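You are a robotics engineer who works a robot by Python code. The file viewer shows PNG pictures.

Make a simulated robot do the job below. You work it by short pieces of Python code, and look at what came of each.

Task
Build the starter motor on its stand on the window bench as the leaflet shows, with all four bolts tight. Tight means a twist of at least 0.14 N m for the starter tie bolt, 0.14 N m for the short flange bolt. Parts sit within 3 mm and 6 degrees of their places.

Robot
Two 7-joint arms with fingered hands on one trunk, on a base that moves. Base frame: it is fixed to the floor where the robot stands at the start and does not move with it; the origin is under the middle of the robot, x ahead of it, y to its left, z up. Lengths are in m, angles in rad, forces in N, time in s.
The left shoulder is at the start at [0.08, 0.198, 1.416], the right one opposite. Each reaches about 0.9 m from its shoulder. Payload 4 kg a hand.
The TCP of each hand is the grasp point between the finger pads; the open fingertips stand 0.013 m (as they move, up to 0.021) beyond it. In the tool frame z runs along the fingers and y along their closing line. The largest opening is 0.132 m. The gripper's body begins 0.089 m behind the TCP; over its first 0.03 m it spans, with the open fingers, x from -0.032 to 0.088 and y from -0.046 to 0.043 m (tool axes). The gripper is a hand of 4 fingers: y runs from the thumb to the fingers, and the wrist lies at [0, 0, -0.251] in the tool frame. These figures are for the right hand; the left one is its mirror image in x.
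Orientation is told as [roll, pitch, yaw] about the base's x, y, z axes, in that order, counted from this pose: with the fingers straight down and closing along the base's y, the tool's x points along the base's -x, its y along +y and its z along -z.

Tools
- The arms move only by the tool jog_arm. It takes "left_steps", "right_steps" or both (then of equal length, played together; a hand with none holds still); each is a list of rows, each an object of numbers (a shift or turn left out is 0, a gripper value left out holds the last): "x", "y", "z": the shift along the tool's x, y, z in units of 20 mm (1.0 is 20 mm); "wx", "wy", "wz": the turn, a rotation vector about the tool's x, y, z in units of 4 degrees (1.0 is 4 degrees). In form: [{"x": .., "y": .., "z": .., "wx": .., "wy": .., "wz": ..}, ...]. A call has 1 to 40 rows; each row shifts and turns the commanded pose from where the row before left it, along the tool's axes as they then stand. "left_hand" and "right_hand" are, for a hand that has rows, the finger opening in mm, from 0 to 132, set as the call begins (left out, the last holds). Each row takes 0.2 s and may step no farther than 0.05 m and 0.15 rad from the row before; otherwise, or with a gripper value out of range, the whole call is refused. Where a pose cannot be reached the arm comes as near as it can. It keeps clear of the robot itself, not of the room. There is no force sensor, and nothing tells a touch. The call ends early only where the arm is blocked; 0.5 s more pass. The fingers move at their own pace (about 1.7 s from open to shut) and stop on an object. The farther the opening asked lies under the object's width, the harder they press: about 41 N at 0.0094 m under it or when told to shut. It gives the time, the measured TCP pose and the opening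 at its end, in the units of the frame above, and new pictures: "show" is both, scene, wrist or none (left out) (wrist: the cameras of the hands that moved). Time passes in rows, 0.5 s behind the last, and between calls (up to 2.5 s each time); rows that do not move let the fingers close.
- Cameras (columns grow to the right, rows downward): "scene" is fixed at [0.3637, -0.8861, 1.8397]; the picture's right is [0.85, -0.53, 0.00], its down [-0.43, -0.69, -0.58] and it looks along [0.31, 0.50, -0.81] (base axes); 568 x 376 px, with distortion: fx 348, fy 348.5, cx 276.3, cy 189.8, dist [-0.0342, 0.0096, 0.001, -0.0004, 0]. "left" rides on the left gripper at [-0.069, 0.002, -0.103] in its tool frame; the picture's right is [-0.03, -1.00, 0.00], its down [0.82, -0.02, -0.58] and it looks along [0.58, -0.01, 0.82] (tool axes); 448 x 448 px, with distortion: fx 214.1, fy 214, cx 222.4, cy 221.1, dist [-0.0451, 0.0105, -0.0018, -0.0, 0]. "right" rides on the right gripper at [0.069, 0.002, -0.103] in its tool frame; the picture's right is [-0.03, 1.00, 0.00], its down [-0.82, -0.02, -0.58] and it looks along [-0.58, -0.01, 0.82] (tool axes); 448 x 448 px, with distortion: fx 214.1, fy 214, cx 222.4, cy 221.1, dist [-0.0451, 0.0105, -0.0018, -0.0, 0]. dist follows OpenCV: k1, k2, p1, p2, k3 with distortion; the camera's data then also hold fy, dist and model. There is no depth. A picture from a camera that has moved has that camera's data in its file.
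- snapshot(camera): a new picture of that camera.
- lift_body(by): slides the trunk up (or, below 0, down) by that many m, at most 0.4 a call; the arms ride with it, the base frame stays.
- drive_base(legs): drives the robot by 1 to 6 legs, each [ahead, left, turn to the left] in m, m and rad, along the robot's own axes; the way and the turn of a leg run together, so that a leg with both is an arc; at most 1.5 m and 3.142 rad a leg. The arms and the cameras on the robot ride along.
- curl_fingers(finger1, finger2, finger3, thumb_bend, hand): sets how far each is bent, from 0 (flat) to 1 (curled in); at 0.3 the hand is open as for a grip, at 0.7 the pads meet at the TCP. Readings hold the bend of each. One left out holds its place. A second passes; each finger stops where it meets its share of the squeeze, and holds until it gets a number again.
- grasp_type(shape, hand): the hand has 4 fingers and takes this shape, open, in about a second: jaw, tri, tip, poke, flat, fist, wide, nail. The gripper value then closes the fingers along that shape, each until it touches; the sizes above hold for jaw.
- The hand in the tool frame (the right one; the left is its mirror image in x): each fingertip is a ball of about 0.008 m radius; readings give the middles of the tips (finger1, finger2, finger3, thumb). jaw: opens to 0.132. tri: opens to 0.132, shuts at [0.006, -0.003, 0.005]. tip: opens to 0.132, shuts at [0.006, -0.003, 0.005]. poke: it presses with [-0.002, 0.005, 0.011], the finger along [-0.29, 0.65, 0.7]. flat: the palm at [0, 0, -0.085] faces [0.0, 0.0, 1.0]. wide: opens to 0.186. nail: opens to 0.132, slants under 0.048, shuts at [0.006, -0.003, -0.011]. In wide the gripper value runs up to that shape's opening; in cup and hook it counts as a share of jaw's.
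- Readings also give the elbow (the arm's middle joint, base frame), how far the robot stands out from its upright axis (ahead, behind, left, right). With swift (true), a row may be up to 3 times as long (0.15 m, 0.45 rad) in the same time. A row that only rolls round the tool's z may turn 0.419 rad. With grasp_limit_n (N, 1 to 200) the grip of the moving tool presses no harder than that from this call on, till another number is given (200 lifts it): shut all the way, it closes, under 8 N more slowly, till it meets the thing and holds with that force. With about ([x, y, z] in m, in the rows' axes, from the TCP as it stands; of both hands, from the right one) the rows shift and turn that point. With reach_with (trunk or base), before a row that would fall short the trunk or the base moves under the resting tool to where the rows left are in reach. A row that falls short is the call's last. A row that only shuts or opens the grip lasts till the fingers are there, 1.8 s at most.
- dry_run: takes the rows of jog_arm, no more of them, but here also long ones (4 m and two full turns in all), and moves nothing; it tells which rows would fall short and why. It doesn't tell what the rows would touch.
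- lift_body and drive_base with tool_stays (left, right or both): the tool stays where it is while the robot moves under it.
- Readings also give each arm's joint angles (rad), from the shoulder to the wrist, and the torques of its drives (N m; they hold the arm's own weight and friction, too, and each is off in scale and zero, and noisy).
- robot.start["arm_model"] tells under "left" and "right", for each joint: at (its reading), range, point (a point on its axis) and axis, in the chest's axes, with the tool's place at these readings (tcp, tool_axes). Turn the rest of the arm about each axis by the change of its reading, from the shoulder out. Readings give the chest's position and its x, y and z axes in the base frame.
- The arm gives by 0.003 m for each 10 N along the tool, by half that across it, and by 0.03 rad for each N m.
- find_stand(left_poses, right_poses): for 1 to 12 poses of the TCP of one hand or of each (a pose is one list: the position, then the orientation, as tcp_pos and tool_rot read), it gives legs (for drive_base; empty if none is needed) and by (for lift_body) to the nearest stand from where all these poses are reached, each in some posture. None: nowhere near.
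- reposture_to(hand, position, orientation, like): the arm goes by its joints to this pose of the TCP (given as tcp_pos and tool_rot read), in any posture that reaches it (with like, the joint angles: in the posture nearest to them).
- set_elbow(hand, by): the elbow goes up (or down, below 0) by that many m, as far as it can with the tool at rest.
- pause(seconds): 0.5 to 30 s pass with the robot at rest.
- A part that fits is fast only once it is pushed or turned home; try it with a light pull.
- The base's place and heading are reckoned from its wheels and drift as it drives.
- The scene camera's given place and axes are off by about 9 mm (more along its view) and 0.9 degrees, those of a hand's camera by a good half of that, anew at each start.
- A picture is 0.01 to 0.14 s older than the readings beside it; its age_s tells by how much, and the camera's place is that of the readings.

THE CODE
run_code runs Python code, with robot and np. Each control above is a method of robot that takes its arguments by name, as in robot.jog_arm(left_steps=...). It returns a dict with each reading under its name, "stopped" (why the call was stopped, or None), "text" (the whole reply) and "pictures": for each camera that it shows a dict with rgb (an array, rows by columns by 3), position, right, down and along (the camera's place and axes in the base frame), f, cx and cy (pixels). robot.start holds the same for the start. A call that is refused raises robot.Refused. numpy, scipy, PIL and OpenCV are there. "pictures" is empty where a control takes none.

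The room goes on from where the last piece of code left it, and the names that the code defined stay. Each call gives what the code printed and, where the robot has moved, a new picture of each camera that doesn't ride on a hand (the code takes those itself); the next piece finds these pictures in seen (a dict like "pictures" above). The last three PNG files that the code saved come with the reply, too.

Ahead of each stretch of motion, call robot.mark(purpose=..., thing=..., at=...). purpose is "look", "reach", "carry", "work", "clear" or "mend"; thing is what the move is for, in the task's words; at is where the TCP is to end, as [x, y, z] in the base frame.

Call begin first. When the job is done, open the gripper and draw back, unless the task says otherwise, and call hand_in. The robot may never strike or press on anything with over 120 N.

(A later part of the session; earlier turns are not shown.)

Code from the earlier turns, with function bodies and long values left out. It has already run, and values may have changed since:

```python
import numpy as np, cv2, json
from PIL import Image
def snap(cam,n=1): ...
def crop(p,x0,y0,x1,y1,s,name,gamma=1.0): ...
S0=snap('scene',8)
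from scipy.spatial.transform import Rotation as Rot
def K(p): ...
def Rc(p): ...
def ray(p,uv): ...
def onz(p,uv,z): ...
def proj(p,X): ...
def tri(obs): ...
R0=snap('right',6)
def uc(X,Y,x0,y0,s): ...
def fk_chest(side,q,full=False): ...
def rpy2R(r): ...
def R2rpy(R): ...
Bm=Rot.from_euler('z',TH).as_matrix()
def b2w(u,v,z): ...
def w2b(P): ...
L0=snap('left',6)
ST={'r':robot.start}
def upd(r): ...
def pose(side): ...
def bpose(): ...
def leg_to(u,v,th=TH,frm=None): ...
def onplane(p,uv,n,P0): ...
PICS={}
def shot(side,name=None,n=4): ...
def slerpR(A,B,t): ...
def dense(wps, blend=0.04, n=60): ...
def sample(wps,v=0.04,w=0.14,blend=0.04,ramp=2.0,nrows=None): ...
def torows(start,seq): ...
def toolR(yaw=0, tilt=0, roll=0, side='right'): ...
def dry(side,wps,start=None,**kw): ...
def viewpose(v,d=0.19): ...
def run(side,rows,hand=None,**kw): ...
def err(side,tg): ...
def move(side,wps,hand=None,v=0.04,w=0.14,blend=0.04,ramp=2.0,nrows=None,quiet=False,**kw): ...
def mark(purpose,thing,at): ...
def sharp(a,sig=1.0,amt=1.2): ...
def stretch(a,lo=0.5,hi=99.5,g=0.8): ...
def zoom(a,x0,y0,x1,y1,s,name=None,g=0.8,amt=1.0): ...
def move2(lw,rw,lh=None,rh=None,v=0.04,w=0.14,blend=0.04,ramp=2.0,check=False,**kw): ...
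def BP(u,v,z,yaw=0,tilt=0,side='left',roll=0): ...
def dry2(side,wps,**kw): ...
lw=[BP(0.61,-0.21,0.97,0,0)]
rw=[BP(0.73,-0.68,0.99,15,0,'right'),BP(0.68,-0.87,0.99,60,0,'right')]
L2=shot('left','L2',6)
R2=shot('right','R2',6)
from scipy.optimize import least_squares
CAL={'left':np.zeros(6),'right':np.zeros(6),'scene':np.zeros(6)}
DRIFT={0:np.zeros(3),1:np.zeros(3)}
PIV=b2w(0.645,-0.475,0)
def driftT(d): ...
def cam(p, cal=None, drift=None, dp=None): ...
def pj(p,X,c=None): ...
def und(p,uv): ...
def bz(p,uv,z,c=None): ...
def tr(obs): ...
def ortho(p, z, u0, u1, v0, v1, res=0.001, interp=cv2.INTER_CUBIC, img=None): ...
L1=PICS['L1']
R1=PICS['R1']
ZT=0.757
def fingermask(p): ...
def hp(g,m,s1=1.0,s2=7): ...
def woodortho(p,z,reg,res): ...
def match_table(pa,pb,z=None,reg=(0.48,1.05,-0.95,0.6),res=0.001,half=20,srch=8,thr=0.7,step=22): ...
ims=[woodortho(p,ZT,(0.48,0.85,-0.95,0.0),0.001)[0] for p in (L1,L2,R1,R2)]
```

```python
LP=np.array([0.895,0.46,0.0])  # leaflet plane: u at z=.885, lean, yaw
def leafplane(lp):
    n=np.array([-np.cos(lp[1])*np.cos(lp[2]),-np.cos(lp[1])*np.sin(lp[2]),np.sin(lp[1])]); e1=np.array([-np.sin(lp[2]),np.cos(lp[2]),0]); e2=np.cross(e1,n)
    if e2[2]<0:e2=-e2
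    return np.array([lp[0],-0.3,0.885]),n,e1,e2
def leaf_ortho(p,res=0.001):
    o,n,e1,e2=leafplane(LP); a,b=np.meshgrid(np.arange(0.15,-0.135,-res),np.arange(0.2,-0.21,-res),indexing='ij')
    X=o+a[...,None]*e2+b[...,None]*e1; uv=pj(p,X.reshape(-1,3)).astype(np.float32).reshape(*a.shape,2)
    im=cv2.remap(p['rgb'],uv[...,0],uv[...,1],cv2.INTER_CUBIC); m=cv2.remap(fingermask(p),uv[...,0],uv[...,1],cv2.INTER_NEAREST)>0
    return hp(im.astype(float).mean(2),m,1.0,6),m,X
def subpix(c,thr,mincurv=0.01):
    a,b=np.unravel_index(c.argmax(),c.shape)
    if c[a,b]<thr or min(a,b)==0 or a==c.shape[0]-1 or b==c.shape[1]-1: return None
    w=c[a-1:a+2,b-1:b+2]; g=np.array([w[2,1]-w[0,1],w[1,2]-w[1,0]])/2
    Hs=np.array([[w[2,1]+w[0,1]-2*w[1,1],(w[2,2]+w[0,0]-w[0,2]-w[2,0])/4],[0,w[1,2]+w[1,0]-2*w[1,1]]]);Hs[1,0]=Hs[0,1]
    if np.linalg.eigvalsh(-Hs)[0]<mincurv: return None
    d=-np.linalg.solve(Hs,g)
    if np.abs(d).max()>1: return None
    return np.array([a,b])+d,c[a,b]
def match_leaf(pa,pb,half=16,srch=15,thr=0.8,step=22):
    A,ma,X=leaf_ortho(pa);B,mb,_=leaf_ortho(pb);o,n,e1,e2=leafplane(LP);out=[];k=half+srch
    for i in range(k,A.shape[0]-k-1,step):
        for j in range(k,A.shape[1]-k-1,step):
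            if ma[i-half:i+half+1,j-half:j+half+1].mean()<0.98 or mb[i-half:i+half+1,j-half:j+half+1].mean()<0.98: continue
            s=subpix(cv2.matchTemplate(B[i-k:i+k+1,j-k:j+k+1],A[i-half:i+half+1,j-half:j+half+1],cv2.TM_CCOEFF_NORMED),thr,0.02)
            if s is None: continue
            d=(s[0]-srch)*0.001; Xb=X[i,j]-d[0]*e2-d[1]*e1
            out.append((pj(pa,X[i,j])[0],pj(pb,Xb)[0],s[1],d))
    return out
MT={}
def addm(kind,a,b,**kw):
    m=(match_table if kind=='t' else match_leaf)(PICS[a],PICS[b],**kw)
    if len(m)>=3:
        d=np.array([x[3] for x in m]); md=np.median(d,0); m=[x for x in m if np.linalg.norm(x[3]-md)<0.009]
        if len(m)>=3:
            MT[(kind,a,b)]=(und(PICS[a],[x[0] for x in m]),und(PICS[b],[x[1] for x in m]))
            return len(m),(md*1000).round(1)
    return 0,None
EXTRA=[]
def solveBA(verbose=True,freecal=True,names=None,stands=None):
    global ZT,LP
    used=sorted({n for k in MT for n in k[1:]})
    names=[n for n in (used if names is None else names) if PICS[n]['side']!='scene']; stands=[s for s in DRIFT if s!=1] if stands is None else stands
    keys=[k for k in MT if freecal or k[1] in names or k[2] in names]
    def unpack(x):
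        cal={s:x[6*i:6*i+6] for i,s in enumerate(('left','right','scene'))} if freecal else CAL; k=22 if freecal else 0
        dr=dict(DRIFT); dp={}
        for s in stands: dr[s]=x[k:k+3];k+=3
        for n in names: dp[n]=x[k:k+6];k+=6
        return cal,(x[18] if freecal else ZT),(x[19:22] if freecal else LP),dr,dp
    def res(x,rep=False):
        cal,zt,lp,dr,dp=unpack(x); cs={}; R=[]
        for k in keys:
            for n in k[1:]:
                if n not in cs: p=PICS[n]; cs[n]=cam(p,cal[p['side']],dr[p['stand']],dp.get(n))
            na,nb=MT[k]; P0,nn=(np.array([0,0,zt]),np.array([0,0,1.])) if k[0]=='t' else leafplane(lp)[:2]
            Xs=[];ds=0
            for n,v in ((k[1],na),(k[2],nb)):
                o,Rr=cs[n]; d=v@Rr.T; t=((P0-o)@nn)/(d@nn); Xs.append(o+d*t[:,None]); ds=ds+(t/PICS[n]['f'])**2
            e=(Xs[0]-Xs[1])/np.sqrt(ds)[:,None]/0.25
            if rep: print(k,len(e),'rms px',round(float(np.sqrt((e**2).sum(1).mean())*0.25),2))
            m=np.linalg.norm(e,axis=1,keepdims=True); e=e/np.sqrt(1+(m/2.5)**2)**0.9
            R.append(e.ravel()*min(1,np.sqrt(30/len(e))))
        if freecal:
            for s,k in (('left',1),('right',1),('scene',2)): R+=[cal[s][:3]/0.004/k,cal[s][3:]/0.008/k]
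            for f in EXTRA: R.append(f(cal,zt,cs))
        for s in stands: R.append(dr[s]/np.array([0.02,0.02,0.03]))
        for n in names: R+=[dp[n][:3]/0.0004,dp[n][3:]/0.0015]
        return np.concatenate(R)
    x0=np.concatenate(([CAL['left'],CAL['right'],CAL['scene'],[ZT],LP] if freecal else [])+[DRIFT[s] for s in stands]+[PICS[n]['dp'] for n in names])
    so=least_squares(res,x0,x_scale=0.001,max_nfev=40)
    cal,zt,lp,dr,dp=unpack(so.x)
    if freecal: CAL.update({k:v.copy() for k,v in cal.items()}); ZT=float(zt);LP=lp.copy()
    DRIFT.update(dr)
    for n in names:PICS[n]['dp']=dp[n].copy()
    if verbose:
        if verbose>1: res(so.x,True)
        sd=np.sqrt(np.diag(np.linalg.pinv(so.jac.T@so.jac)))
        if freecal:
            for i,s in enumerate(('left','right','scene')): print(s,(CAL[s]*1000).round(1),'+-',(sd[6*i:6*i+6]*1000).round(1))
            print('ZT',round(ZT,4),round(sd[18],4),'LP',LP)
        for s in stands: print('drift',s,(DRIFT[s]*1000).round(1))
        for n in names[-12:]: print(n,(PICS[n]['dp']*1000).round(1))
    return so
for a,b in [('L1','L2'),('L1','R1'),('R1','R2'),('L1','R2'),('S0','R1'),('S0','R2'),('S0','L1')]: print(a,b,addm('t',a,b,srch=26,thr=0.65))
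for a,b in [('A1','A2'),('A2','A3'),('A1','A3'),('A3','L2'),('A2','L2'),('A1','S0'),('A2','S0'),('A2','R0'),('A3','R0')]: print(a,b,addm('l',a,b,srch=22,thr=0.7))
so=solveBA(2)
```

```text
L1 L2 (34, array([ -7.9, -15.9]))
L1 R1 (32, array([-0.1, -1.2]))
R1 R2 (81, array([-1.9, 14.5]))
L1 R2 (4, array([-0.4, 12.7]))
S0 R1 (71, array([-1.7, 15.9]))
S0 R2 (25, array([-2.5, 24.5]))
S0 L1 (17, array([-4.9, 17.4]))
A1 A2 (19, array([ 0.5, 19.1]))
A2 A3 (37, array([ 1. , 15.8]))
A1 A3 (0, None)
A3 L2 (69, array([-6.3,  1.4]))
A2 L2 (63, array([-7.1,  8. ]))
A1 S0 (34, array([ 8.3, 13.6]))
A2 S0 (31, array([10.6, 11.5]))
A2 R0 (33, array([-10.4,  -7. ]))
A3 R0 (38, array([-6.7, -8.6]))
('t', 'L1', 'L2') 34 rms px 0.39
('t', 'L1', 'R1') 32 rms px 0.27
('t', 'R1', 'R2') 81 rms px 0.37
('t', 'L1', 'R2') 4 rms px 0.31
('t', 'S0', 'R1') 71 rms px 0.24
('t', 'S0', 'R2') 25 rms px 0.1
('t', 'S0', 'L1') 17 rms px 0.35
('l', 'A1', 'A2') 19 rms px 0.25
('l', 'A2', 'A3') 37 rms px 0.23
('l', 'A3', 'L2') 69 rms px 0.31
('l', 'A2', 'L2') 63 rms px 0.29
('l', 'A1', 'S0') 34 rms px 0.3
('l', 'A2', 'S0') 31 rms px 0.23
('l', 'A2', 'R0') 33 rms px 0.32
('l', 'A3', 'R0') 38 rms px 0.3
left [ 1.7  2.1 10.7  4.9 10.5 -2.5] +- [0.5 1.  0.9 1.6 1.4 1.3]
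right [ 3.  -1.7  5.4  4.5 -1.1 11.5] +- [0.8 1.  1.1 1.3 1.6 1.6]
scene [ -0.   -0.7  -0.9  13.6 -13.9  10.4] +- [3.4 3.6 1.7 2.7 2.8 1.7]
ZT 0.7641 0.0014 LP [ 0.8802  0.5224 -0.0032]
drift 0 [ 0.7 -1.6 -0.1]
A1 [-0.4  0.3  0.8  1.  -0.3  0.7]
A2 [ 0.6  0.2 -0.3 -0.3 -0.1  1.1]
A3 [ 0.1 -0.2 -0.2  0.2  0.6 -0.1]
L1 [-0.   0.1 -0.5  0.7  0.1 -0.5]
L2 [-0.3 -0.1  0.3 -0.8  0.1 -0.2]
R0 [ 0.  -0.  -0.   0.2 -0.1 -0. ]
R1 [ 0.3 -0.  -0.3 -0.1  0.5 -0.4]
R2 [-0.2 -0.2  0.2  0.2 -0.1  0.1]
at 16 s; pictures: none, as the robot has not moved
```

```python
def tcp_of(p):
    # tool pose of a picture in bench axes of the room frame
    dp=p['dp'];Q=Rot.from_rotvec(dp[3:]).as_matrix();Rz,t=driftT(DRIFT[p['stand']])
    return Bm.T@(Rz@(p['P']+dp[:3])+t),Bm.T@Rz@Q@p['R']
def circ(c,r,n=90,R=np.eye(3),a0=0,a1=2*np.pi):
    t=np.linspace(a0,a1,n); return np.array(c)+(np.c_[r*np.cos(t),r*np.sin(t),0*t])@R.T
def ballsil(p,c,r):
    o,_=cam(p); d=c-o; L=np.linalg.norm(d); d/=L; a=np.cross(d,[0.3,0.5,0.8]);a/=np.linalg.norm(a);b=np.cross(d,a)
    return circ(c-d*r*r/L,r*np.sqrt(1-(r/L)**2),60,np.c_[a,b,d])
COL=[(255,0,0),(0,255,0),(0,160,255),(255,255,0),(255,0,255),(0,255,255)]
def show(p,box=None,s=3,curves=(),pts=(),name=None,g=0.75,amt=0.6,grid=True,ctr=None,half=60):
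    if ctr is not None:
        c=pj(p,np.array(ctr))[0] if len(ctr)==3 else ctr; H,W=p['rgb'].shape[:2]
        x0=int(np.clip(c[0]-half,0,W-2*half));y0=int(np.clip(c[1]-half,0,H-2*half)); box=(x0,y0,x0+2*half,y0+2*half)
    x0,y0,x1,y1=box or (0,0,p['rgb'].shape[1],p['rgb'].shape[0])
    im=np.array(zoom(p,x0,y0,x1,y1,s,g=g,amt=amt)).copy()
    f=lambda uv:((uv-np.array([x0,y0])+.5)*s-.5)
    for i,c in enumerate(curves):
        uv=f(pj(p,np.array(c))) if np.shape(c)[1]==3 else f(np.array(c))
        cv2.polylines(im,[np.round(np.clip(uv,-5000,9000)*16).astype(np.int32)],False,COL[i%6],1,cv2.LINE_AA,4)
    for i,c in enumerate(pts):
        uv=f(pj(p,np.array(c))[0]) if len(c)==3 else f(np.array(c))
        cv2.drawMarker(im,tuple(int(round(k)) for k in np.clip(uv,-999,9999)),COL[i%6],cv2.MARKER_CROSS,11,1)
    if grid:
        st=50 if s<4 else 20 if s<7 else 10
        for x in range((x0//st+1)*st,x1,st):
            X=int((x-x0+.5)*s); cv2.line(im,(X,0),(X,8),(0,255,255),1); cv2.putText(im,str(x),(X-14,22),0,0.45,(0,255,255),1,cv2.LINE_AA)
        for y in range((y0//st+1)*st,y1,st):
            Y=int((y-y0+.5)*s); cv2.line(im,(0,Y),(8,Y),(0,255,255),1); cv2.putText(im,str(y),(10,Y+5),0,0.45,(0,255,255),1,cv2.LINE_AA)
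    if name: Image.fromarray(im).save(name); print(name,p['name'],'box',(x0,y0,x1,y1),'s',s)
    return im
def tipsils(p):
    P,R=tcp_of(p); return [ballsil(p,P+R@t,0.008) for t in p['tips']]
for p,n in ((L2,'a.png'),(R2,'b.png')):
    p2=dict(p); p2['tips']=np.array([[.0177,.0738,.005],[-.0177,.0738,.005],[-.0177,-.0738,.005],[.0177,-.0738,.005]])
    show(p2,(20,140,430,280),4,tipsils(p2),name=n)
```

```text
a.png L2 box (20, 140, 430, 280) s 4
b.png R2 box (20, 140, 430, 280) s 4
at 16 s; pictures: a.png, b.png
```

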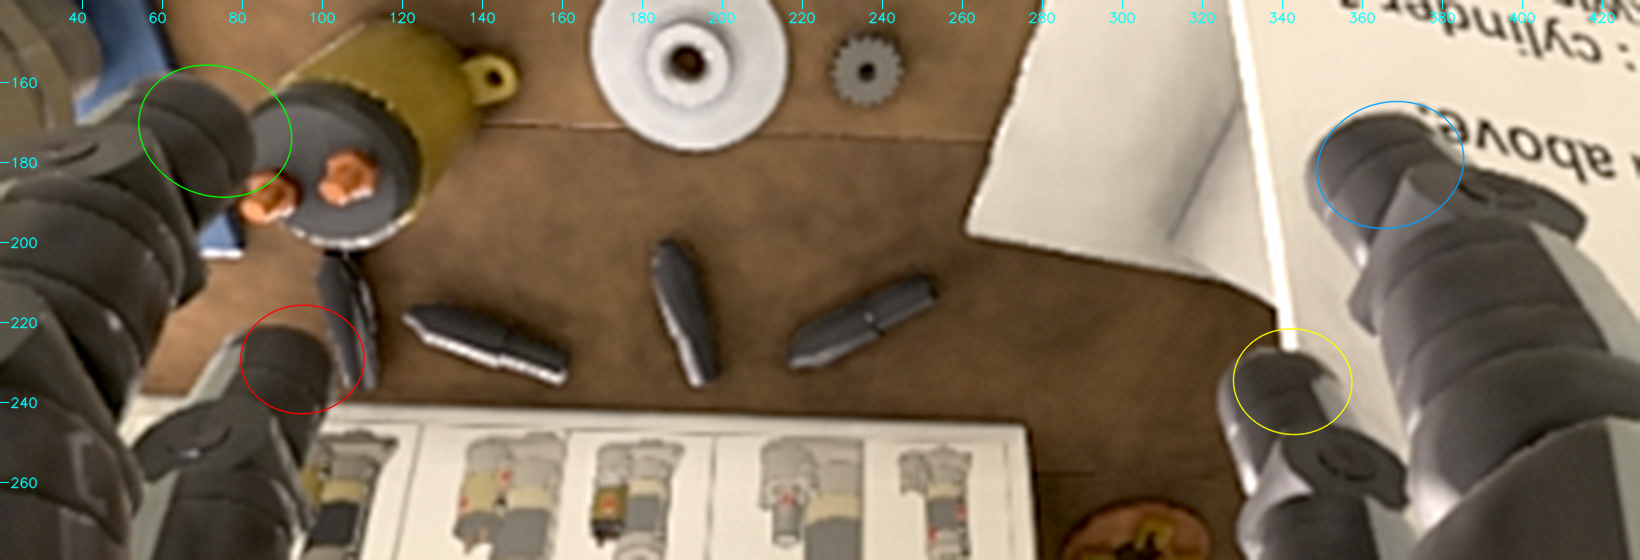

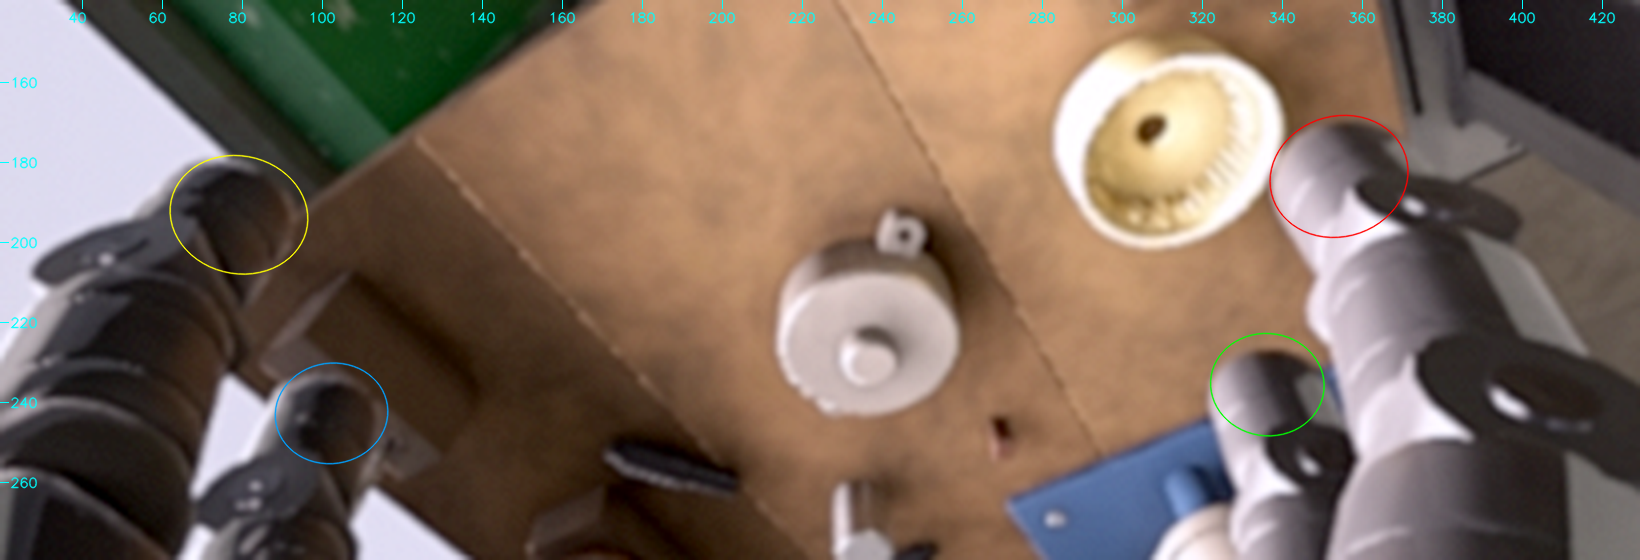

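```python
from scipy.ndimage import map_coordinates
def gradmap(names):
    G=0
    for n in names:
        a=np.sqrt(PICS[n]['rgb'].astype(np.float32)); a=cv2.GaussianBlur(a,(0,0),0.6)
        g=np.sqrt((cv2.Sobel(a,cv2.CV_32F,1,0)**2+cv2.Sobel(a,cv2.CV_32F,0,1)**2).sum(2)); G=G+np.log(g+0.7)
    return G/len(names)
GL=gradmap(['L0','L1','L2','A1','A2','A3']);GR=gradmap(['R0','R1','R2'])
TIPS=np.array([[.0177,.0738,.005],[-.0177,.0738,.005],[-.0177,-.0738,.005],[.0177,-.0738,.005]])
TE={}
for side,G,p,sh in (('left',GL,L2,(-6.5,2)),('right',GR,R2,(-1.5,2))):
    P,R=tcp_of(p); pts=[]
    for i,t in enumerate(TIPS):
        c=pj(p,P+R@t)[0]+sh; rad=np.linalg.norm(pj(p,ballsil(p,P+R@t,0.0072))-pj(p,P+R@t),axis=1).mean()
        angs=np.radians(np.linspace(-110,10,13) if c[0]<224 else np.linspace(-70,-190,13)); E=[]
        for a in angs:
            rr=np.arange(rad-4,rad+4,0.05); d=np.array([np.cos(a),np.sin(a)]); q=c+rr[:,None]*d
            v=map_coordinates(G,[q[:,1],q[:,0]],order=3); E.append(q[v.argmax()])
        TE[(side,i)]=np.array(E); pts+=E
    pp=dict(p); pp['rgb']=np.repeat(stretch(G)[...,None],3,2)
    show(pp,(20,140,430,280),4,pts=pts,name='a.png' if side=='left' else 'b.png',amt=0)
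```

```text
a.png L2 box (20, 140, 430, 280) s 4
b.png R2 box (20, 140, 430, 280) s 4
at 16 s; pictures: a.png, b.png
```

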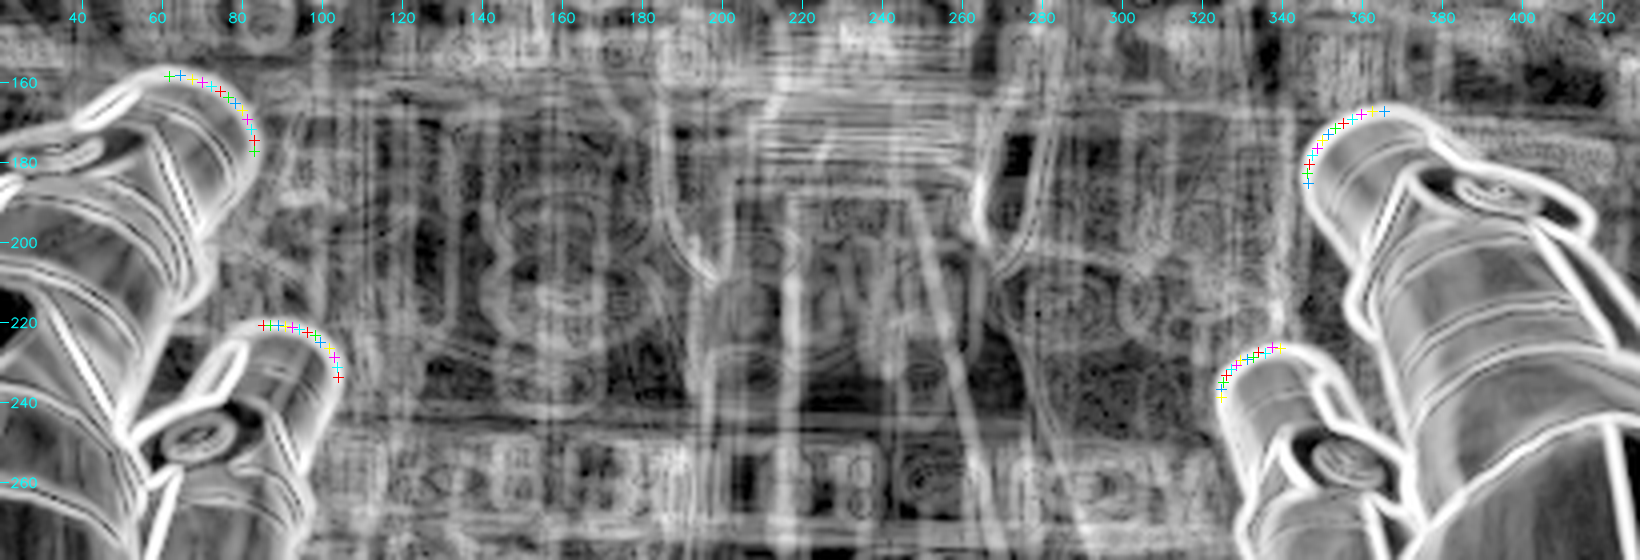

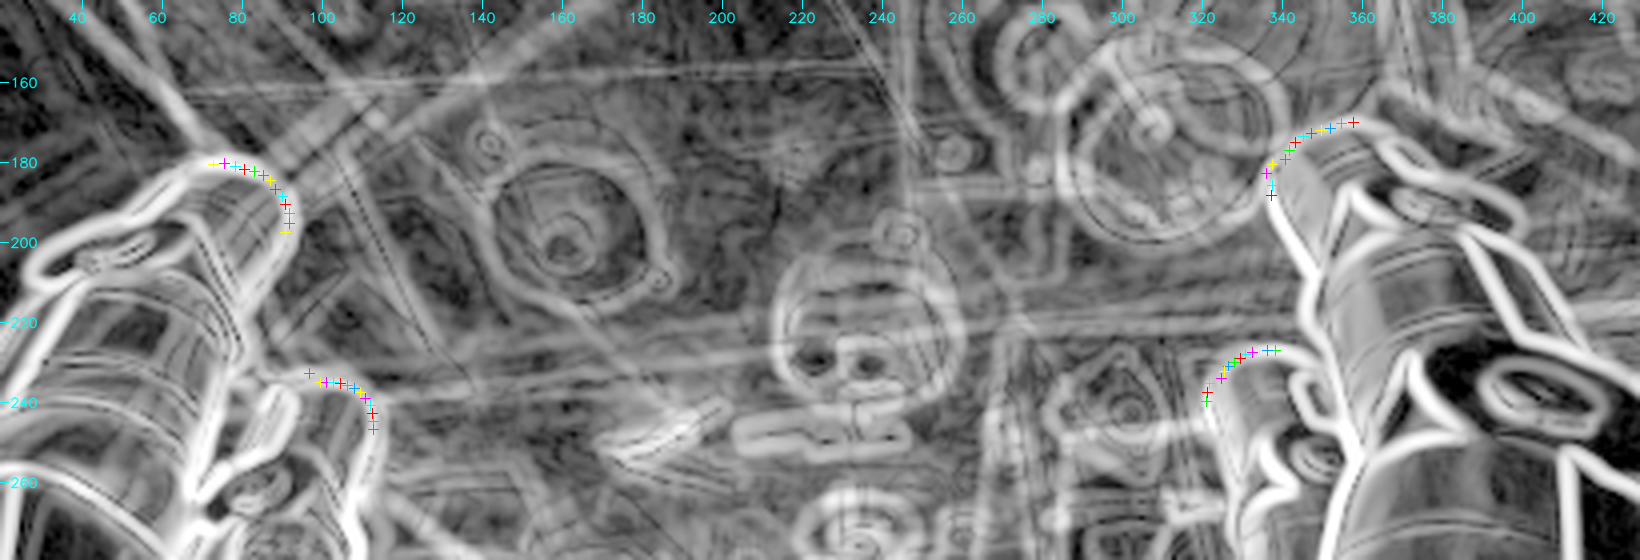

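```python
HE={}
for s in ('left','right'):
    T=[(p['R'].T@(p['position']-p['P']),p['R'].T@Rc(p)) for p in PICS.values() if p['side']==s]
    print(s,[ (t[0]*1000).round(1).tolist() for t in T])
    HE[s]=(np.mean([t[0] for t in T],0),Rot.from_matrix([t[1] for t in T]).mean().as_matrix())
    print([(Rot.from_matrix(HE[s][1].T@t[1]).as_rotvec()*1000).round(1).tolist() for t in T])
def handeye(s,c=None):
    c=CAL[s] if c is None else c; o,R=HE[s]; return o+R@c[:3],R@Rot.from_rotvec(c[3:]).as_matrix()
TEN={k:und(L2 if k[0]=='left' else R2,v) for k,v in TE.items()}
def tipres(cal,zt,cs,ret=False):
    rows=[];rhs=[]
    for (s,i),n in TEN.items():
        o,R=handeye(s,cal[s]); d=n@R.T; d/=np.linalg.norm(d,axis=1,keepdims=True); c=TIPS[i]-o
        perp=c-d*(d@c)[:,None]; dist=np.linalg.norm(perp,axis=1); u=perp/dist[:,None]
        near=int(np.sign(TIPS[i][0])==np.sign(o[0])); A=np.zeros((len(d),6))
        A[:,3*near]=u[:,1]*np.sign(TIPS[i][1]);A[:,3*near+1]=u[:,2];A[:,3*near+2]=-1
        rows.append(A/0.0005);rhs.append(-(dist-0.0075)/0.0005)
    A=np.vstack(rows+[np.eye(6)/0.0015]);b=np.concatenate(rhs+[np.zeros(6)]); x=np.linalg.lstsq(A,b,rcond=None)[0]
    return (x,(A@x-b)[:-6].std()*0.5) if ret else A@x-b
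EXTRA[:]=[tipres]
so=solveBA(2); print(tipres(CAL,0,0,True))
for s in ('left','right'): print(s,handeye(s)[0])
```

```text
left [[-69.9, -0.7, -103.3], [-68.6, 4.3, -100.5], [-68.0, 3.1, -103.8], [-67.4, 3.6, -103.4], [-68.1, 4.2, -101.9], [-70.4, 0.4, -103.5]]
[[-1.4, -1.1, 0.0], [-1.3, 4.4, 0.0], [-0.3, -1.0, 0.3], [1.2, -2.3, -0.7], [-0.3, 0.8, 0.0], [2.2, -0.8, 0.4]]
right [[70.8, -0.1, -104.2], [70.1, 2.2, -103.1], [70.8, 1.9, -104.4]]
[[-2.5, 2.0, 0.4], [-0.2, -0.0, -0.9], [2.7, -2.0, 0.5]]
('t', 'L1', 'L2') 34 rms px 0.41
('t', 'L1', 'R1') 32 rms px 0.28
('t', 'R1', 'R2') 81 rms px 0.36
('t', 'L1', 'R2') 4 rms px 0.34
('t', 'S0', 'R1') 71 rms px 0.24
('t', 'S0', 'R2') 25 rms px 0.1
('t', 'S0', 'L1') 17 rms px 0.33
('l', 'A1', 'A2') 19 rms px 0.25
('l', 'A2', 'A3') 37 rms px 0.23
('l', 'A3', 'L2') 69 rms px 0.32
('l', 'A2', 'L2') 63 rms px 0.29
('l', 'A1', 'S0') 34 rms px 0.3
('l', 'A2', 'S0') 31 rms px 0.23
('l', 'A2', 'R0') 33 rms px 0.32
('l', 'A3', 'R0') 38 rms px 0.31
left [ 3.4  1.2 11.8  5.1  8.2 -3.2] +- [0.2 0.6 0.7 1.5 1.2 0.9]
right [ 5.2 -2.4  6.5  4.4 -3.4  9.9] +- [0.3 0.6 0.7 1.2 1.3 1. ]
scene [ -2.2   0.3  -0.1  14.4 -12.7  11. ] +- [3.3 3.3 1.3 2.6 2.7 1.3]
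ZT 0.7625 0.0009 LP [ 0.8815  0.5229 -0.0062]
drift 0 [-0.4 -1.4 -3. ]
A1 [-0.6 -0.   0.9  1.2 -0.2  0.8]
A2 [ 0.5 -0.1 -0.3 -0.5 -0.1  1.3]
A3 [ 0.1 -0.3 -0.4 -0.2  0.6  0.1]
L1 [-0.3  0.9 -0.2  2.3  0.4 -0.8]
L2 [-0.1 -0.1  0.5 -0.5  0.2  0.4]
R0 [-0.  -0.   0.   0.4 -0.2 -0. ]
R1 [ 0.  -0.3 -0.7  0.3  0.6 -1.1]
R2 [ 0.4 -0.1  0.2  0.4 -0.1 -1.1]
(array([-0.0004, -0.003 ,  0.0002,  0.0007, -0.0008,  0.0002]), np.float64(0.28283976268704586))
left [-0.0611 -0.0011 -0.0938]
right [ 0.0686  0.0065 -0.0972]
at 16 s; pictures: none, as the robot has not moved
```

```python
for n,p in PICS.items():
    if p['side']=='scene' or 'q' not in p: continue
    s=p['side']; Pf,Rf=fk_chest(s,p['q']); h=0.109; Rz=Rot.from_euler('z',h).as_matrix(); Pf=Rz@Pf+np.array([0.340,-0.3846,1.4143]); Rf=Rz@Rf
    o=np.array([-0.069 if s=='left' else 0.069,0.002,-0.103]); Rcam=Rc(p)@HE[s][1].T; Pc=p['position']-Rcam@o
    print(n,'tcp-fk',((p['P']-Pf)*1000).round(1),'cam-fk',((Pc-Pf)*1000).round(1),'rot',(Rot.from_matrix(p['R']@Rf.T).as_rotvec()*1000).round(1),(Rot.from_matrix(Rcam@Rf.T).as_rotvec()*1000).round(1))
for k in range(3):
    q=robot.snapshot(camera='left')['pictures']['left']; print(q['position'],q['right'],q['along'],q['age_s'])
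print(L2['position'],L2['right'],L2['along'])
r=robot.dry_run(left_steps=[{'z':0}]); print(r.keys()); print(r['text']); print(ST['r']['text'])
```

```text
L1 tcp-fk [-0.9 -0.7  0.6] cam-fk [ 0.1 -3.2  1. ] rot [-1.5 -2.8 -1.9] [-0.8 -1.3 -2.6]
R1 tcp-fk [-0.2  0.3  1.6] cam-fk [-1.5 -1.7  2.9] rot [-4.5  0.3 -0.1] [-2.4 -2.   0.7]
A1 tcp-fk [ 1.9 -2.9  1.8] cam-fk [ 3.6 -4.4 -0. ] rot [-1.2  3.8 -4.4] [ 1.   2.8 -0.5]
A2 tcp-fk [ 1.6 -2.3  0.7] cam-fk [ 2.3 -3.5  1.9] rot [1.7 4.  0.2] [ 1.5  3.6 -0.8]
A3 tcp-fk [ 1.1 -2.4  1. ] cam-fk [ 2.5 -4.2  1.9] rot [ 0.1  2.4 -0.6] [-1.8  3.3 -2.4]
L2 tcp-fk [ 0.7 -2.4  2.4] cam-fk [ 1.9 -4.4  1.3] rot [-0.7  3.8  0.4] [0.  3.6 0.9]
R2 tcp-fk [-0.2 -3.1  1.7] cam-fk [-0.8 -4.1  1.9] rot [-0.3  2.6 -2.7] [-0.3  2.  -2. ]
[ 0.5632 -0.1517  1.0728] [-0.1427  0.9897 -0.0023] [ 0.5773  0.0813 -0.8124] 0.035
[ 0.5632 -0.1517  1.0728] [-0.1427  0.9897 -0.0023] [ 0.5773  0.0813 -0.8124] 0.035
[ 0.5632 -0.1517  1.0728] [-0.1427  0.9897 -0.0023] [ 0.5773  0.0813 -0.8124] 0.035
[ 0.5632 -0.1517  1.0728] [-0.1427  0.9897 -0.0023] [ 0.5773  0.0813 -0.8124]
dict_keys(['stopped', 'text', 'every row is in reach', 'left fingertips at the last pose, as now bent (base frame)', 'pictures'])
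every row is in reach
left fingertips at the last pose, as now bent (base frame): [[0.621, -0.215, 0.965], [0.657, -0.211, 0.965], [0.64, -0.064, 0.965], [0.604, -0.068, 0.965]]
t: 15.7
left_tcp_pos: [0.6309, -0.1397, 0.9712]
left_tool_rot: [0.002, 0.005, -3.024]
left_grip_width: 0.1317
left_shape: jaw
left_bend: [0.3, 0.3, 0.3, 0.3]
left_fingertips: [[-0.0175, 0.0736, 0.0051], [0.018, 0.0727, 0.0048], [0.0175, -0.0746, 0.0045], [-0.0183, -0.0737, 0.0055]]
left_joint angles: [0.073, -0.787, 0.922, 1.836, 2.101, 2.574, 0.464]
left_joint torques: [-0.02, 1.77, 9.26, 4.39, -0.08, -0.1, 0.1]
left_elbow: [0.3378, -0.1947, 1.1368]
right_tcp_pos: [0.7738, -0.7854, 0.9904]
right_tool_rot: [0.003, -0.005, 1.162]
right_grip_width: 0.1316
right_shape: jaw
right_bend: [0.3, 0.3, 0.3, 0.3]
right_fingertips: [[0.0174, 0.074, 0.0053], [-0.0176, 0.0741, 0.0055], [-0.0175, -0.0746, 0.0049], [0.0179, -0.0741, 0.0052]]
right_joint angles: [0.675, -0.415, 1.381, 0.869, 2.29, 2.325, -1.016]
right_joint torques: [-0.63, 8.83, 12.06, 6.34, -0.03, 0.04, 0.06]
right_elbow: [0.5187, -0.6222, 1.1979]
left joints allow a turn about the tool's z of: [3.665, -2.793]
right joints allow a turn about the tool's z of: [4.363, -2.094]
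trunk travel left (down, up): [-0.825, 0.015]
robot x, y, heading: [0.3413, -0.385, 0.109]
stands out: [0.474, 0.275, 0.297, 0.531]
chest position: [0.342, -0.3872, 1.4175]
chest axes: [[0.9942, 0.1074, -0.001], [-0.1074, 0.9942, 0.0006], [0.001, -0.0005, 1.0]]
at 16 s; pictures: scene
```

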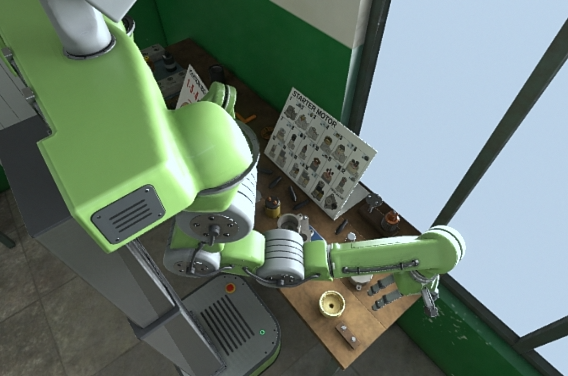

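```python
for s in HE: HE[s]=(np.array([-0.069 if s=='left' else 0.069,0.002,-0.103]),HE[s][1])
OFFR=np.zeros(3)
def fuse(p):
    s=p['side']; Rcam=Rc(p)@HE[s][1].T; Pc=p['position']-Rcam@HE[s][0]
    p['Pf']=(Pc+p['P'])/2; p['Rf']=slerpR(Rcam,p['R'],0.5)
for p in PICS.values():
    if p['side']!='scene': fuse(p); p['dp']=np.zeros(6)
def tcp_of(p,drift=None,dp=None,off=None):
    dp=p['dp'] if dp is None else dp; Q=Rot.from_rotvec(dp[3:]).as_matrix(); Rz,t=driftT(DRIFT[p['stand']] if drift is None else drift)
    P=p['Pf']+dp[:3]
    if p['side']=='right': P=P+(OFFR if off is None else off)
    return Bm.T@(Rz@P+t),Bm.T@Rz@Q@p['Rf']
def cam(p,cal=None,drift=None,dp=None,off=None):
    c=CAL[p['side']] if cal is None else cal
    if p['side']=='scene':
        R=Rc(p); return Bm.T@(np.array(p['position'])+R@c[:3]),Bm.T@R@Rot.from_rotvec(c[3:]).as_matrix()
    P,R=tcp_of(p,drift,dp,off); o,Q=handeye(p['side'],c); return P+R@o,R@Q
def solveBA(verbose=True,freecal=True,names=None,stands=None):
    global ZT,LP,OFFR
    used=sorted({n for k in MT for n in k[1:]})
    names=[n for n in (used if names is None else names) if PICS[n]['side']!='scene']; stands=[s for s in DRIFT if s!=1] if stands is None else stands
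    keys=[k for k in MT if freecal or k[1] in names or k[2] in names]
    def unpack(x):
        cal={s:x[6*i:6*i+6] for i,s in enumerate(('left','right','scene'))} if freecal else CAL; k=25 if freecal else 0
        dr=dict(DRIFT); dp={}
        for s in stands: dr[s]=x[k:k+3];k+=3
        for n in names: dp[n]=x[k:k+6];k+=6
        return cal,(x[18] if freecal else ZT),(x[19:22] if freecal else LP),dr,dp,(x[22:25] if freecal else OFFR)
    cache={}
    def res(x,rep=False):
        cal,zt,lp,dr,dp,off=unpack(x); cs={}; R=[]; hs={}
        for k in keys:
            for n in k[1:]:
                if n not in cs:
                    p=PICS[n]; hs[n]=np.r_[cal[p['side']],dr[p['stand']],dp.get(n,p['dp']),off if p['side']=='right' else 0].tobytes()
                    if (n,hs[n]) not in cache: cache[(n,hs[n])]=cam(p,cal[p['side']],dr[p['stand']],dp.get(n),off)
                    cs[n]=cache[(n,hs[n])]
            ck=(k,hs[k[1]],hs[k[2]],zt if k[0]=='t' else lp.tobytes())
            if ck in cache and not rep: R.append(cache[ck]); continue
            na,nb=MT[k]; P0,nn=(np.array([0,0,zt]),np.array([0,0,1.])) if k[0]=='t' else leafplane(lp)[:2]
            Xs=[];ds=0
            for n,v in ((k[1],na),(k[2],nb)):
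                o,Rr=cs[n]; d=v@Rr.T; t=((P0-o)@nn)/(d@nn); Xs.append(o+d*t[:,None]); ds=ds+(t/PICS[n]['f'])**2
            e=(Xs[0]-Xs[1])/np.sqrt(ds)[:,None]/0.25
            if k[0]=='t': e=e[:,:2]
            if rep: print(k,len(e),'rms px',round(float(np.sqrt((e**2).sum(1).mean())*0.25),2))
            m=np.linalg.norm(e,axis=1,keepdims=True); e=e/np.sqrt(1+(m/2.5)**2)**0.9
            cache[ck]=e.ravel()*min(1,np.sqrt(30/len(e))); R.append(cache[ck])
        if freecal:
            for s,k in (('left',1),('right',1),('scene',2)): R+=[cal[s][:3]/np.array([.004,.004,.007])/k,cal[s][3:]/0.008/k]
            ck=np.r_[cal['left'],cal['right']].tobytes()
            if ck not in cache: cache[ck]=tipres(cal,zt,cs)
            R+=[cache[ck],off/0.0015]
        for s in stands: R.append(dr[s]/np.array([0.02,0.02,0.03]))
        for n in names: R+=[dp[n][:3]/0.0004,dp[n][3:]/0.0012]
        return np.concatenate(R)
    x0=np.concatenate(([CAL['left'],CAL['right'],CAL['scene'],[ZT],LP,OFFR] if freecal else [])+[DRIFT[s] for s in stands]+[PICS[n]['dp'] for n in names])
    so=least_squares(res,x0,x_scale=0.001,max_nfev=25,ftol=1e-5)
    cal,zt,lp,dr,dp,off=unpack(so.x)
    if freecal: CAL.update({k:v.copy() for k,v in cal.items()}); ZT=float(zt);LP=lp.copy();OFFR=off.copy()
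    DRIFT.update({k:v.copy() for k,v in dr.items()})
    for n in names:PICS[n]['dp']=dp[n].copy()
    if verbose:
        if verbose>1: res(so.x,True)
        sd=np.sqrt(np.diag(np.linalg.pinv(so.jac.T@so.jac)))
        if freecal:
            for i,s in enumerate(('left','right','scene')): print(s,(CAL[s]*1000).round(1),'+-',(sd[6*i:6*i+6]*1000).round(1))
            print('ZT',round(ZT,4),round(sd[18],4),'LP',LP,'OFFR',(OFFR*1000).round(1))
        for s in stands: print('drift',s,(DRIFT[s]*1000).round(1))
        for n in names[-12:]: print(n,(PICS[n]['dp']*1000).round(1))
    return so
so=solveBA(1)
for a,b in [('L1','L2'),('L1','R1'),('R1','R2'),('L1','R2'),('S0','R1'),('S0','R2'),('S0','L1'),('S0','L2'),('L2','R1'),('R0','L1'),('R0','L2'),('A3','L2'),('A1','R1'),('A1','R2'),('A2','L2')]: print(a,b,addm('t',a,b,srch=5,thr=0.7,half=16,step=16))
for a,b in [('A1','A2'),('A2','A3'),('A1','A3'),('A3','L2'),('A2','L2'),('A1','S0'),('A2','S0'),('A2','R0'),('A3','R0'),('A1','R1'),('A1','R2'),('A2','R2')]: print(a,b,addm('l',a,b,srch=5,thr=0.75,step=16))
so=solveBA(2);print(tipres(CAL,0,0,True))
ims=[ortho(p,ZT,0.48,1.05,-0.3,0.6,0.001) for p in (S0,L2)]
Image.fromarray(stretch(np.vstack(ims),g=0.6)).save('a.png')
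```

```text
left [ 2.9  0.5 12.7  5.2  9.  -3.7] +- [0.2 0.6 0.7 1.4 1.2 0.9]
right [ 4.3 -3.8  5.3  4.7 -1.7  9.3] +- [0.2 0.6 0.8 1.1 1.3 1. ]
scene [ -1.1  -0.8  -3.7  12.8 -13.6   9.6] +- [3.3 3.4 1.8 2.6 2.7 1.4]
ZT 0.7601 0.001 LP [ 0.883   0.5223 -0.0046] OFFR [ 1.7 -1.1 -0.8]
drift 0 [-2.3 -1.  -1.5]
A1 [-0.4 -0.2  0.1  0.3  0.2  0.3]
A2 [ 0.3  0.2  0.  -0.3 -0.5  0.9]
A3 [ 0.1 -0.1 -0.2 -0.3  0.5 -0.1]
L1 [ 0.1  0.3  0.   0.8 -0.2 -0.5]
L2 [-0.1 -0.1  0.1  0.1 -0.3  0.4]
R0 [-0.  -0.  -0.1  0.1  0.2 -0. ]
R1 [-0.  -0.2 -0.1  0.   0.  -0.9]
R2 [ 0.2  0.1  0.1  0.4  0.2 -0.2]
L1 L2 (93, array([0.1, 0.1]))
L1 R1 (77, array([-0. ,  0.1]))
R1 R2 (166, array([-0.1,  0. ]))
L1 R2 (14, array([ 0.1, -0.2]))
S0 R1 (152, array([0. , 0.1]))
S0 R2 (132, array([-0., -0.]))
S0 L1 (39, array([0.1, 0. ]))
S0 L2 (3, array([0.1, 0.7]))
L2 R1 (28, array([-0.2, -0. ]))
R0 L1 (68, array([ 0.2, -0.1]))
R0 L2 (78, array([0.2, 0.1]))
A3 L2 (0, None)
A1 R1 (4, array([-1. , -0.2]))
A1 R2 (4, array([ 0. , -0.4]))
A2 L2 (0, None)
A1 A2 (56, array([0. , 0.1]))
A2 A3 (82, array([0. , 0.1]))
A1 A3 (22, array([0.2, 0.2]))
A3 L2 (156, array([-0.1, -0. ]))
A2 L2 (137, array([ 0., -0.]))
A1 S0 (137, array([-0. ,  0.1]))
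A2 S0 (173, array([-0.1,  0.2]))
A2 R0 (160, array([0.1, 0.1]))
A3 R0 (140, array([0.1, 0. ]))
A1 R1 (12, array([ 0.1, -0.1]))
A1 R2 (58, array([-0.2, -0.1]))
A2 R2 (25, array([-0.2, -0. ]))
('t', 'L1', 'L2') 93 rms px 0.65
('t', 'L1', 'R1') 77 rms px 0.35
('t', 'R1', 'R2') 166 rms px 0.4
('t', 'L1', 'R2') 14 rms px 0.32
('t', 'S0', 'R1') 152 rms px 0.2
('t', 'S0', 'R2') 132 rms px 0.19
('t', 'S0', 'L1') 39 rms px 0.21
('l', 'A1', 'A2') 56 rms px 0.07
('l', 'A2', 'A3') 82 rms px 0.07
('l', 'A3', 'L2') 156 rms px 0.13
('l', 'A2', 'L2') 137 rms px 0.12
('l', 'A1', 'S0') 137 rms px 0.14
('l', 'A2', 'S0') 173 rms px 0.15
('l', 'A2', 'R0') 160 rms px 0.25
('l', 'A3', 'R0') 140 rms px 0.21
('t', 'S0', 'L2') 3 rms px 0.16
('t', 'L2', 'R1') 28 rms px 0.52
('t', 'R0', 'L1') 68 rms px 0.27
('t', 'R0', 'L2') 78 rms px 0.43
('t', 'A1', 'R1') 4 rms px 0.45
('t', 'A1', 'R2') 4 rms px 0.43
('l', 'A1', 'A3') 22 rms px 0.07
('l', 'A1', 'R1') 12 rms px 0.22
('l', 'A1', 'R2') 58 rms px 0.39
('l', 'A2', 'R2') 25 rms px 0.54
left [ 3.1  0.4 12.7  5.   8.1 -3.7] +- [0.2 0.6 0.6 1.  1.  0.8]
right [ 4.3 -3.8  5.3  4.9 -1.7  9.2] +- [0.2 0.6 0.7 0.9 1.  0.9]
scene [  0.4  -2.7  -3.9  11.4 -14.9  10.1] +- [1.8 2.4 1.4 1.8 1.4 1. ]
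ZT 0.7601 0.0009 LP [ 0.8829  0.5233 -0.0064] OFFR [ 1.8 -1.  -0.6]
drift 0 [-2.3 -0.9 -1.5]
A1 [-0.6 -0.3  0.2  0.3  0.8  0.4]
A2 [ 0.3  0.3  0.  -0.4 -0.4 -0. ]
A3 [ 0.2 -0.1 -0.3 -0.1  0.2  0.3]
L1 [ 0.1  0.2  0.1  0.7 -0.  -0.3]
L2 [-0.2  0.  -0.   0.2 -0.5  0.5]
R0 [-0.  -0.   0.  -0.4  0.1 -0. ]
R1 [-0.1 -0.3 -0.2  0.3 -0.2 -1. ]
R2 [0.2 0.3 0.1 0.2 0.5 0.1]
(array([-0.0002, -0.0022,  0.0004,  0.0012,  0.0002,  0.0005]), np.float64(0.27293900201076643))
at 16 s; pictures: a.png
```

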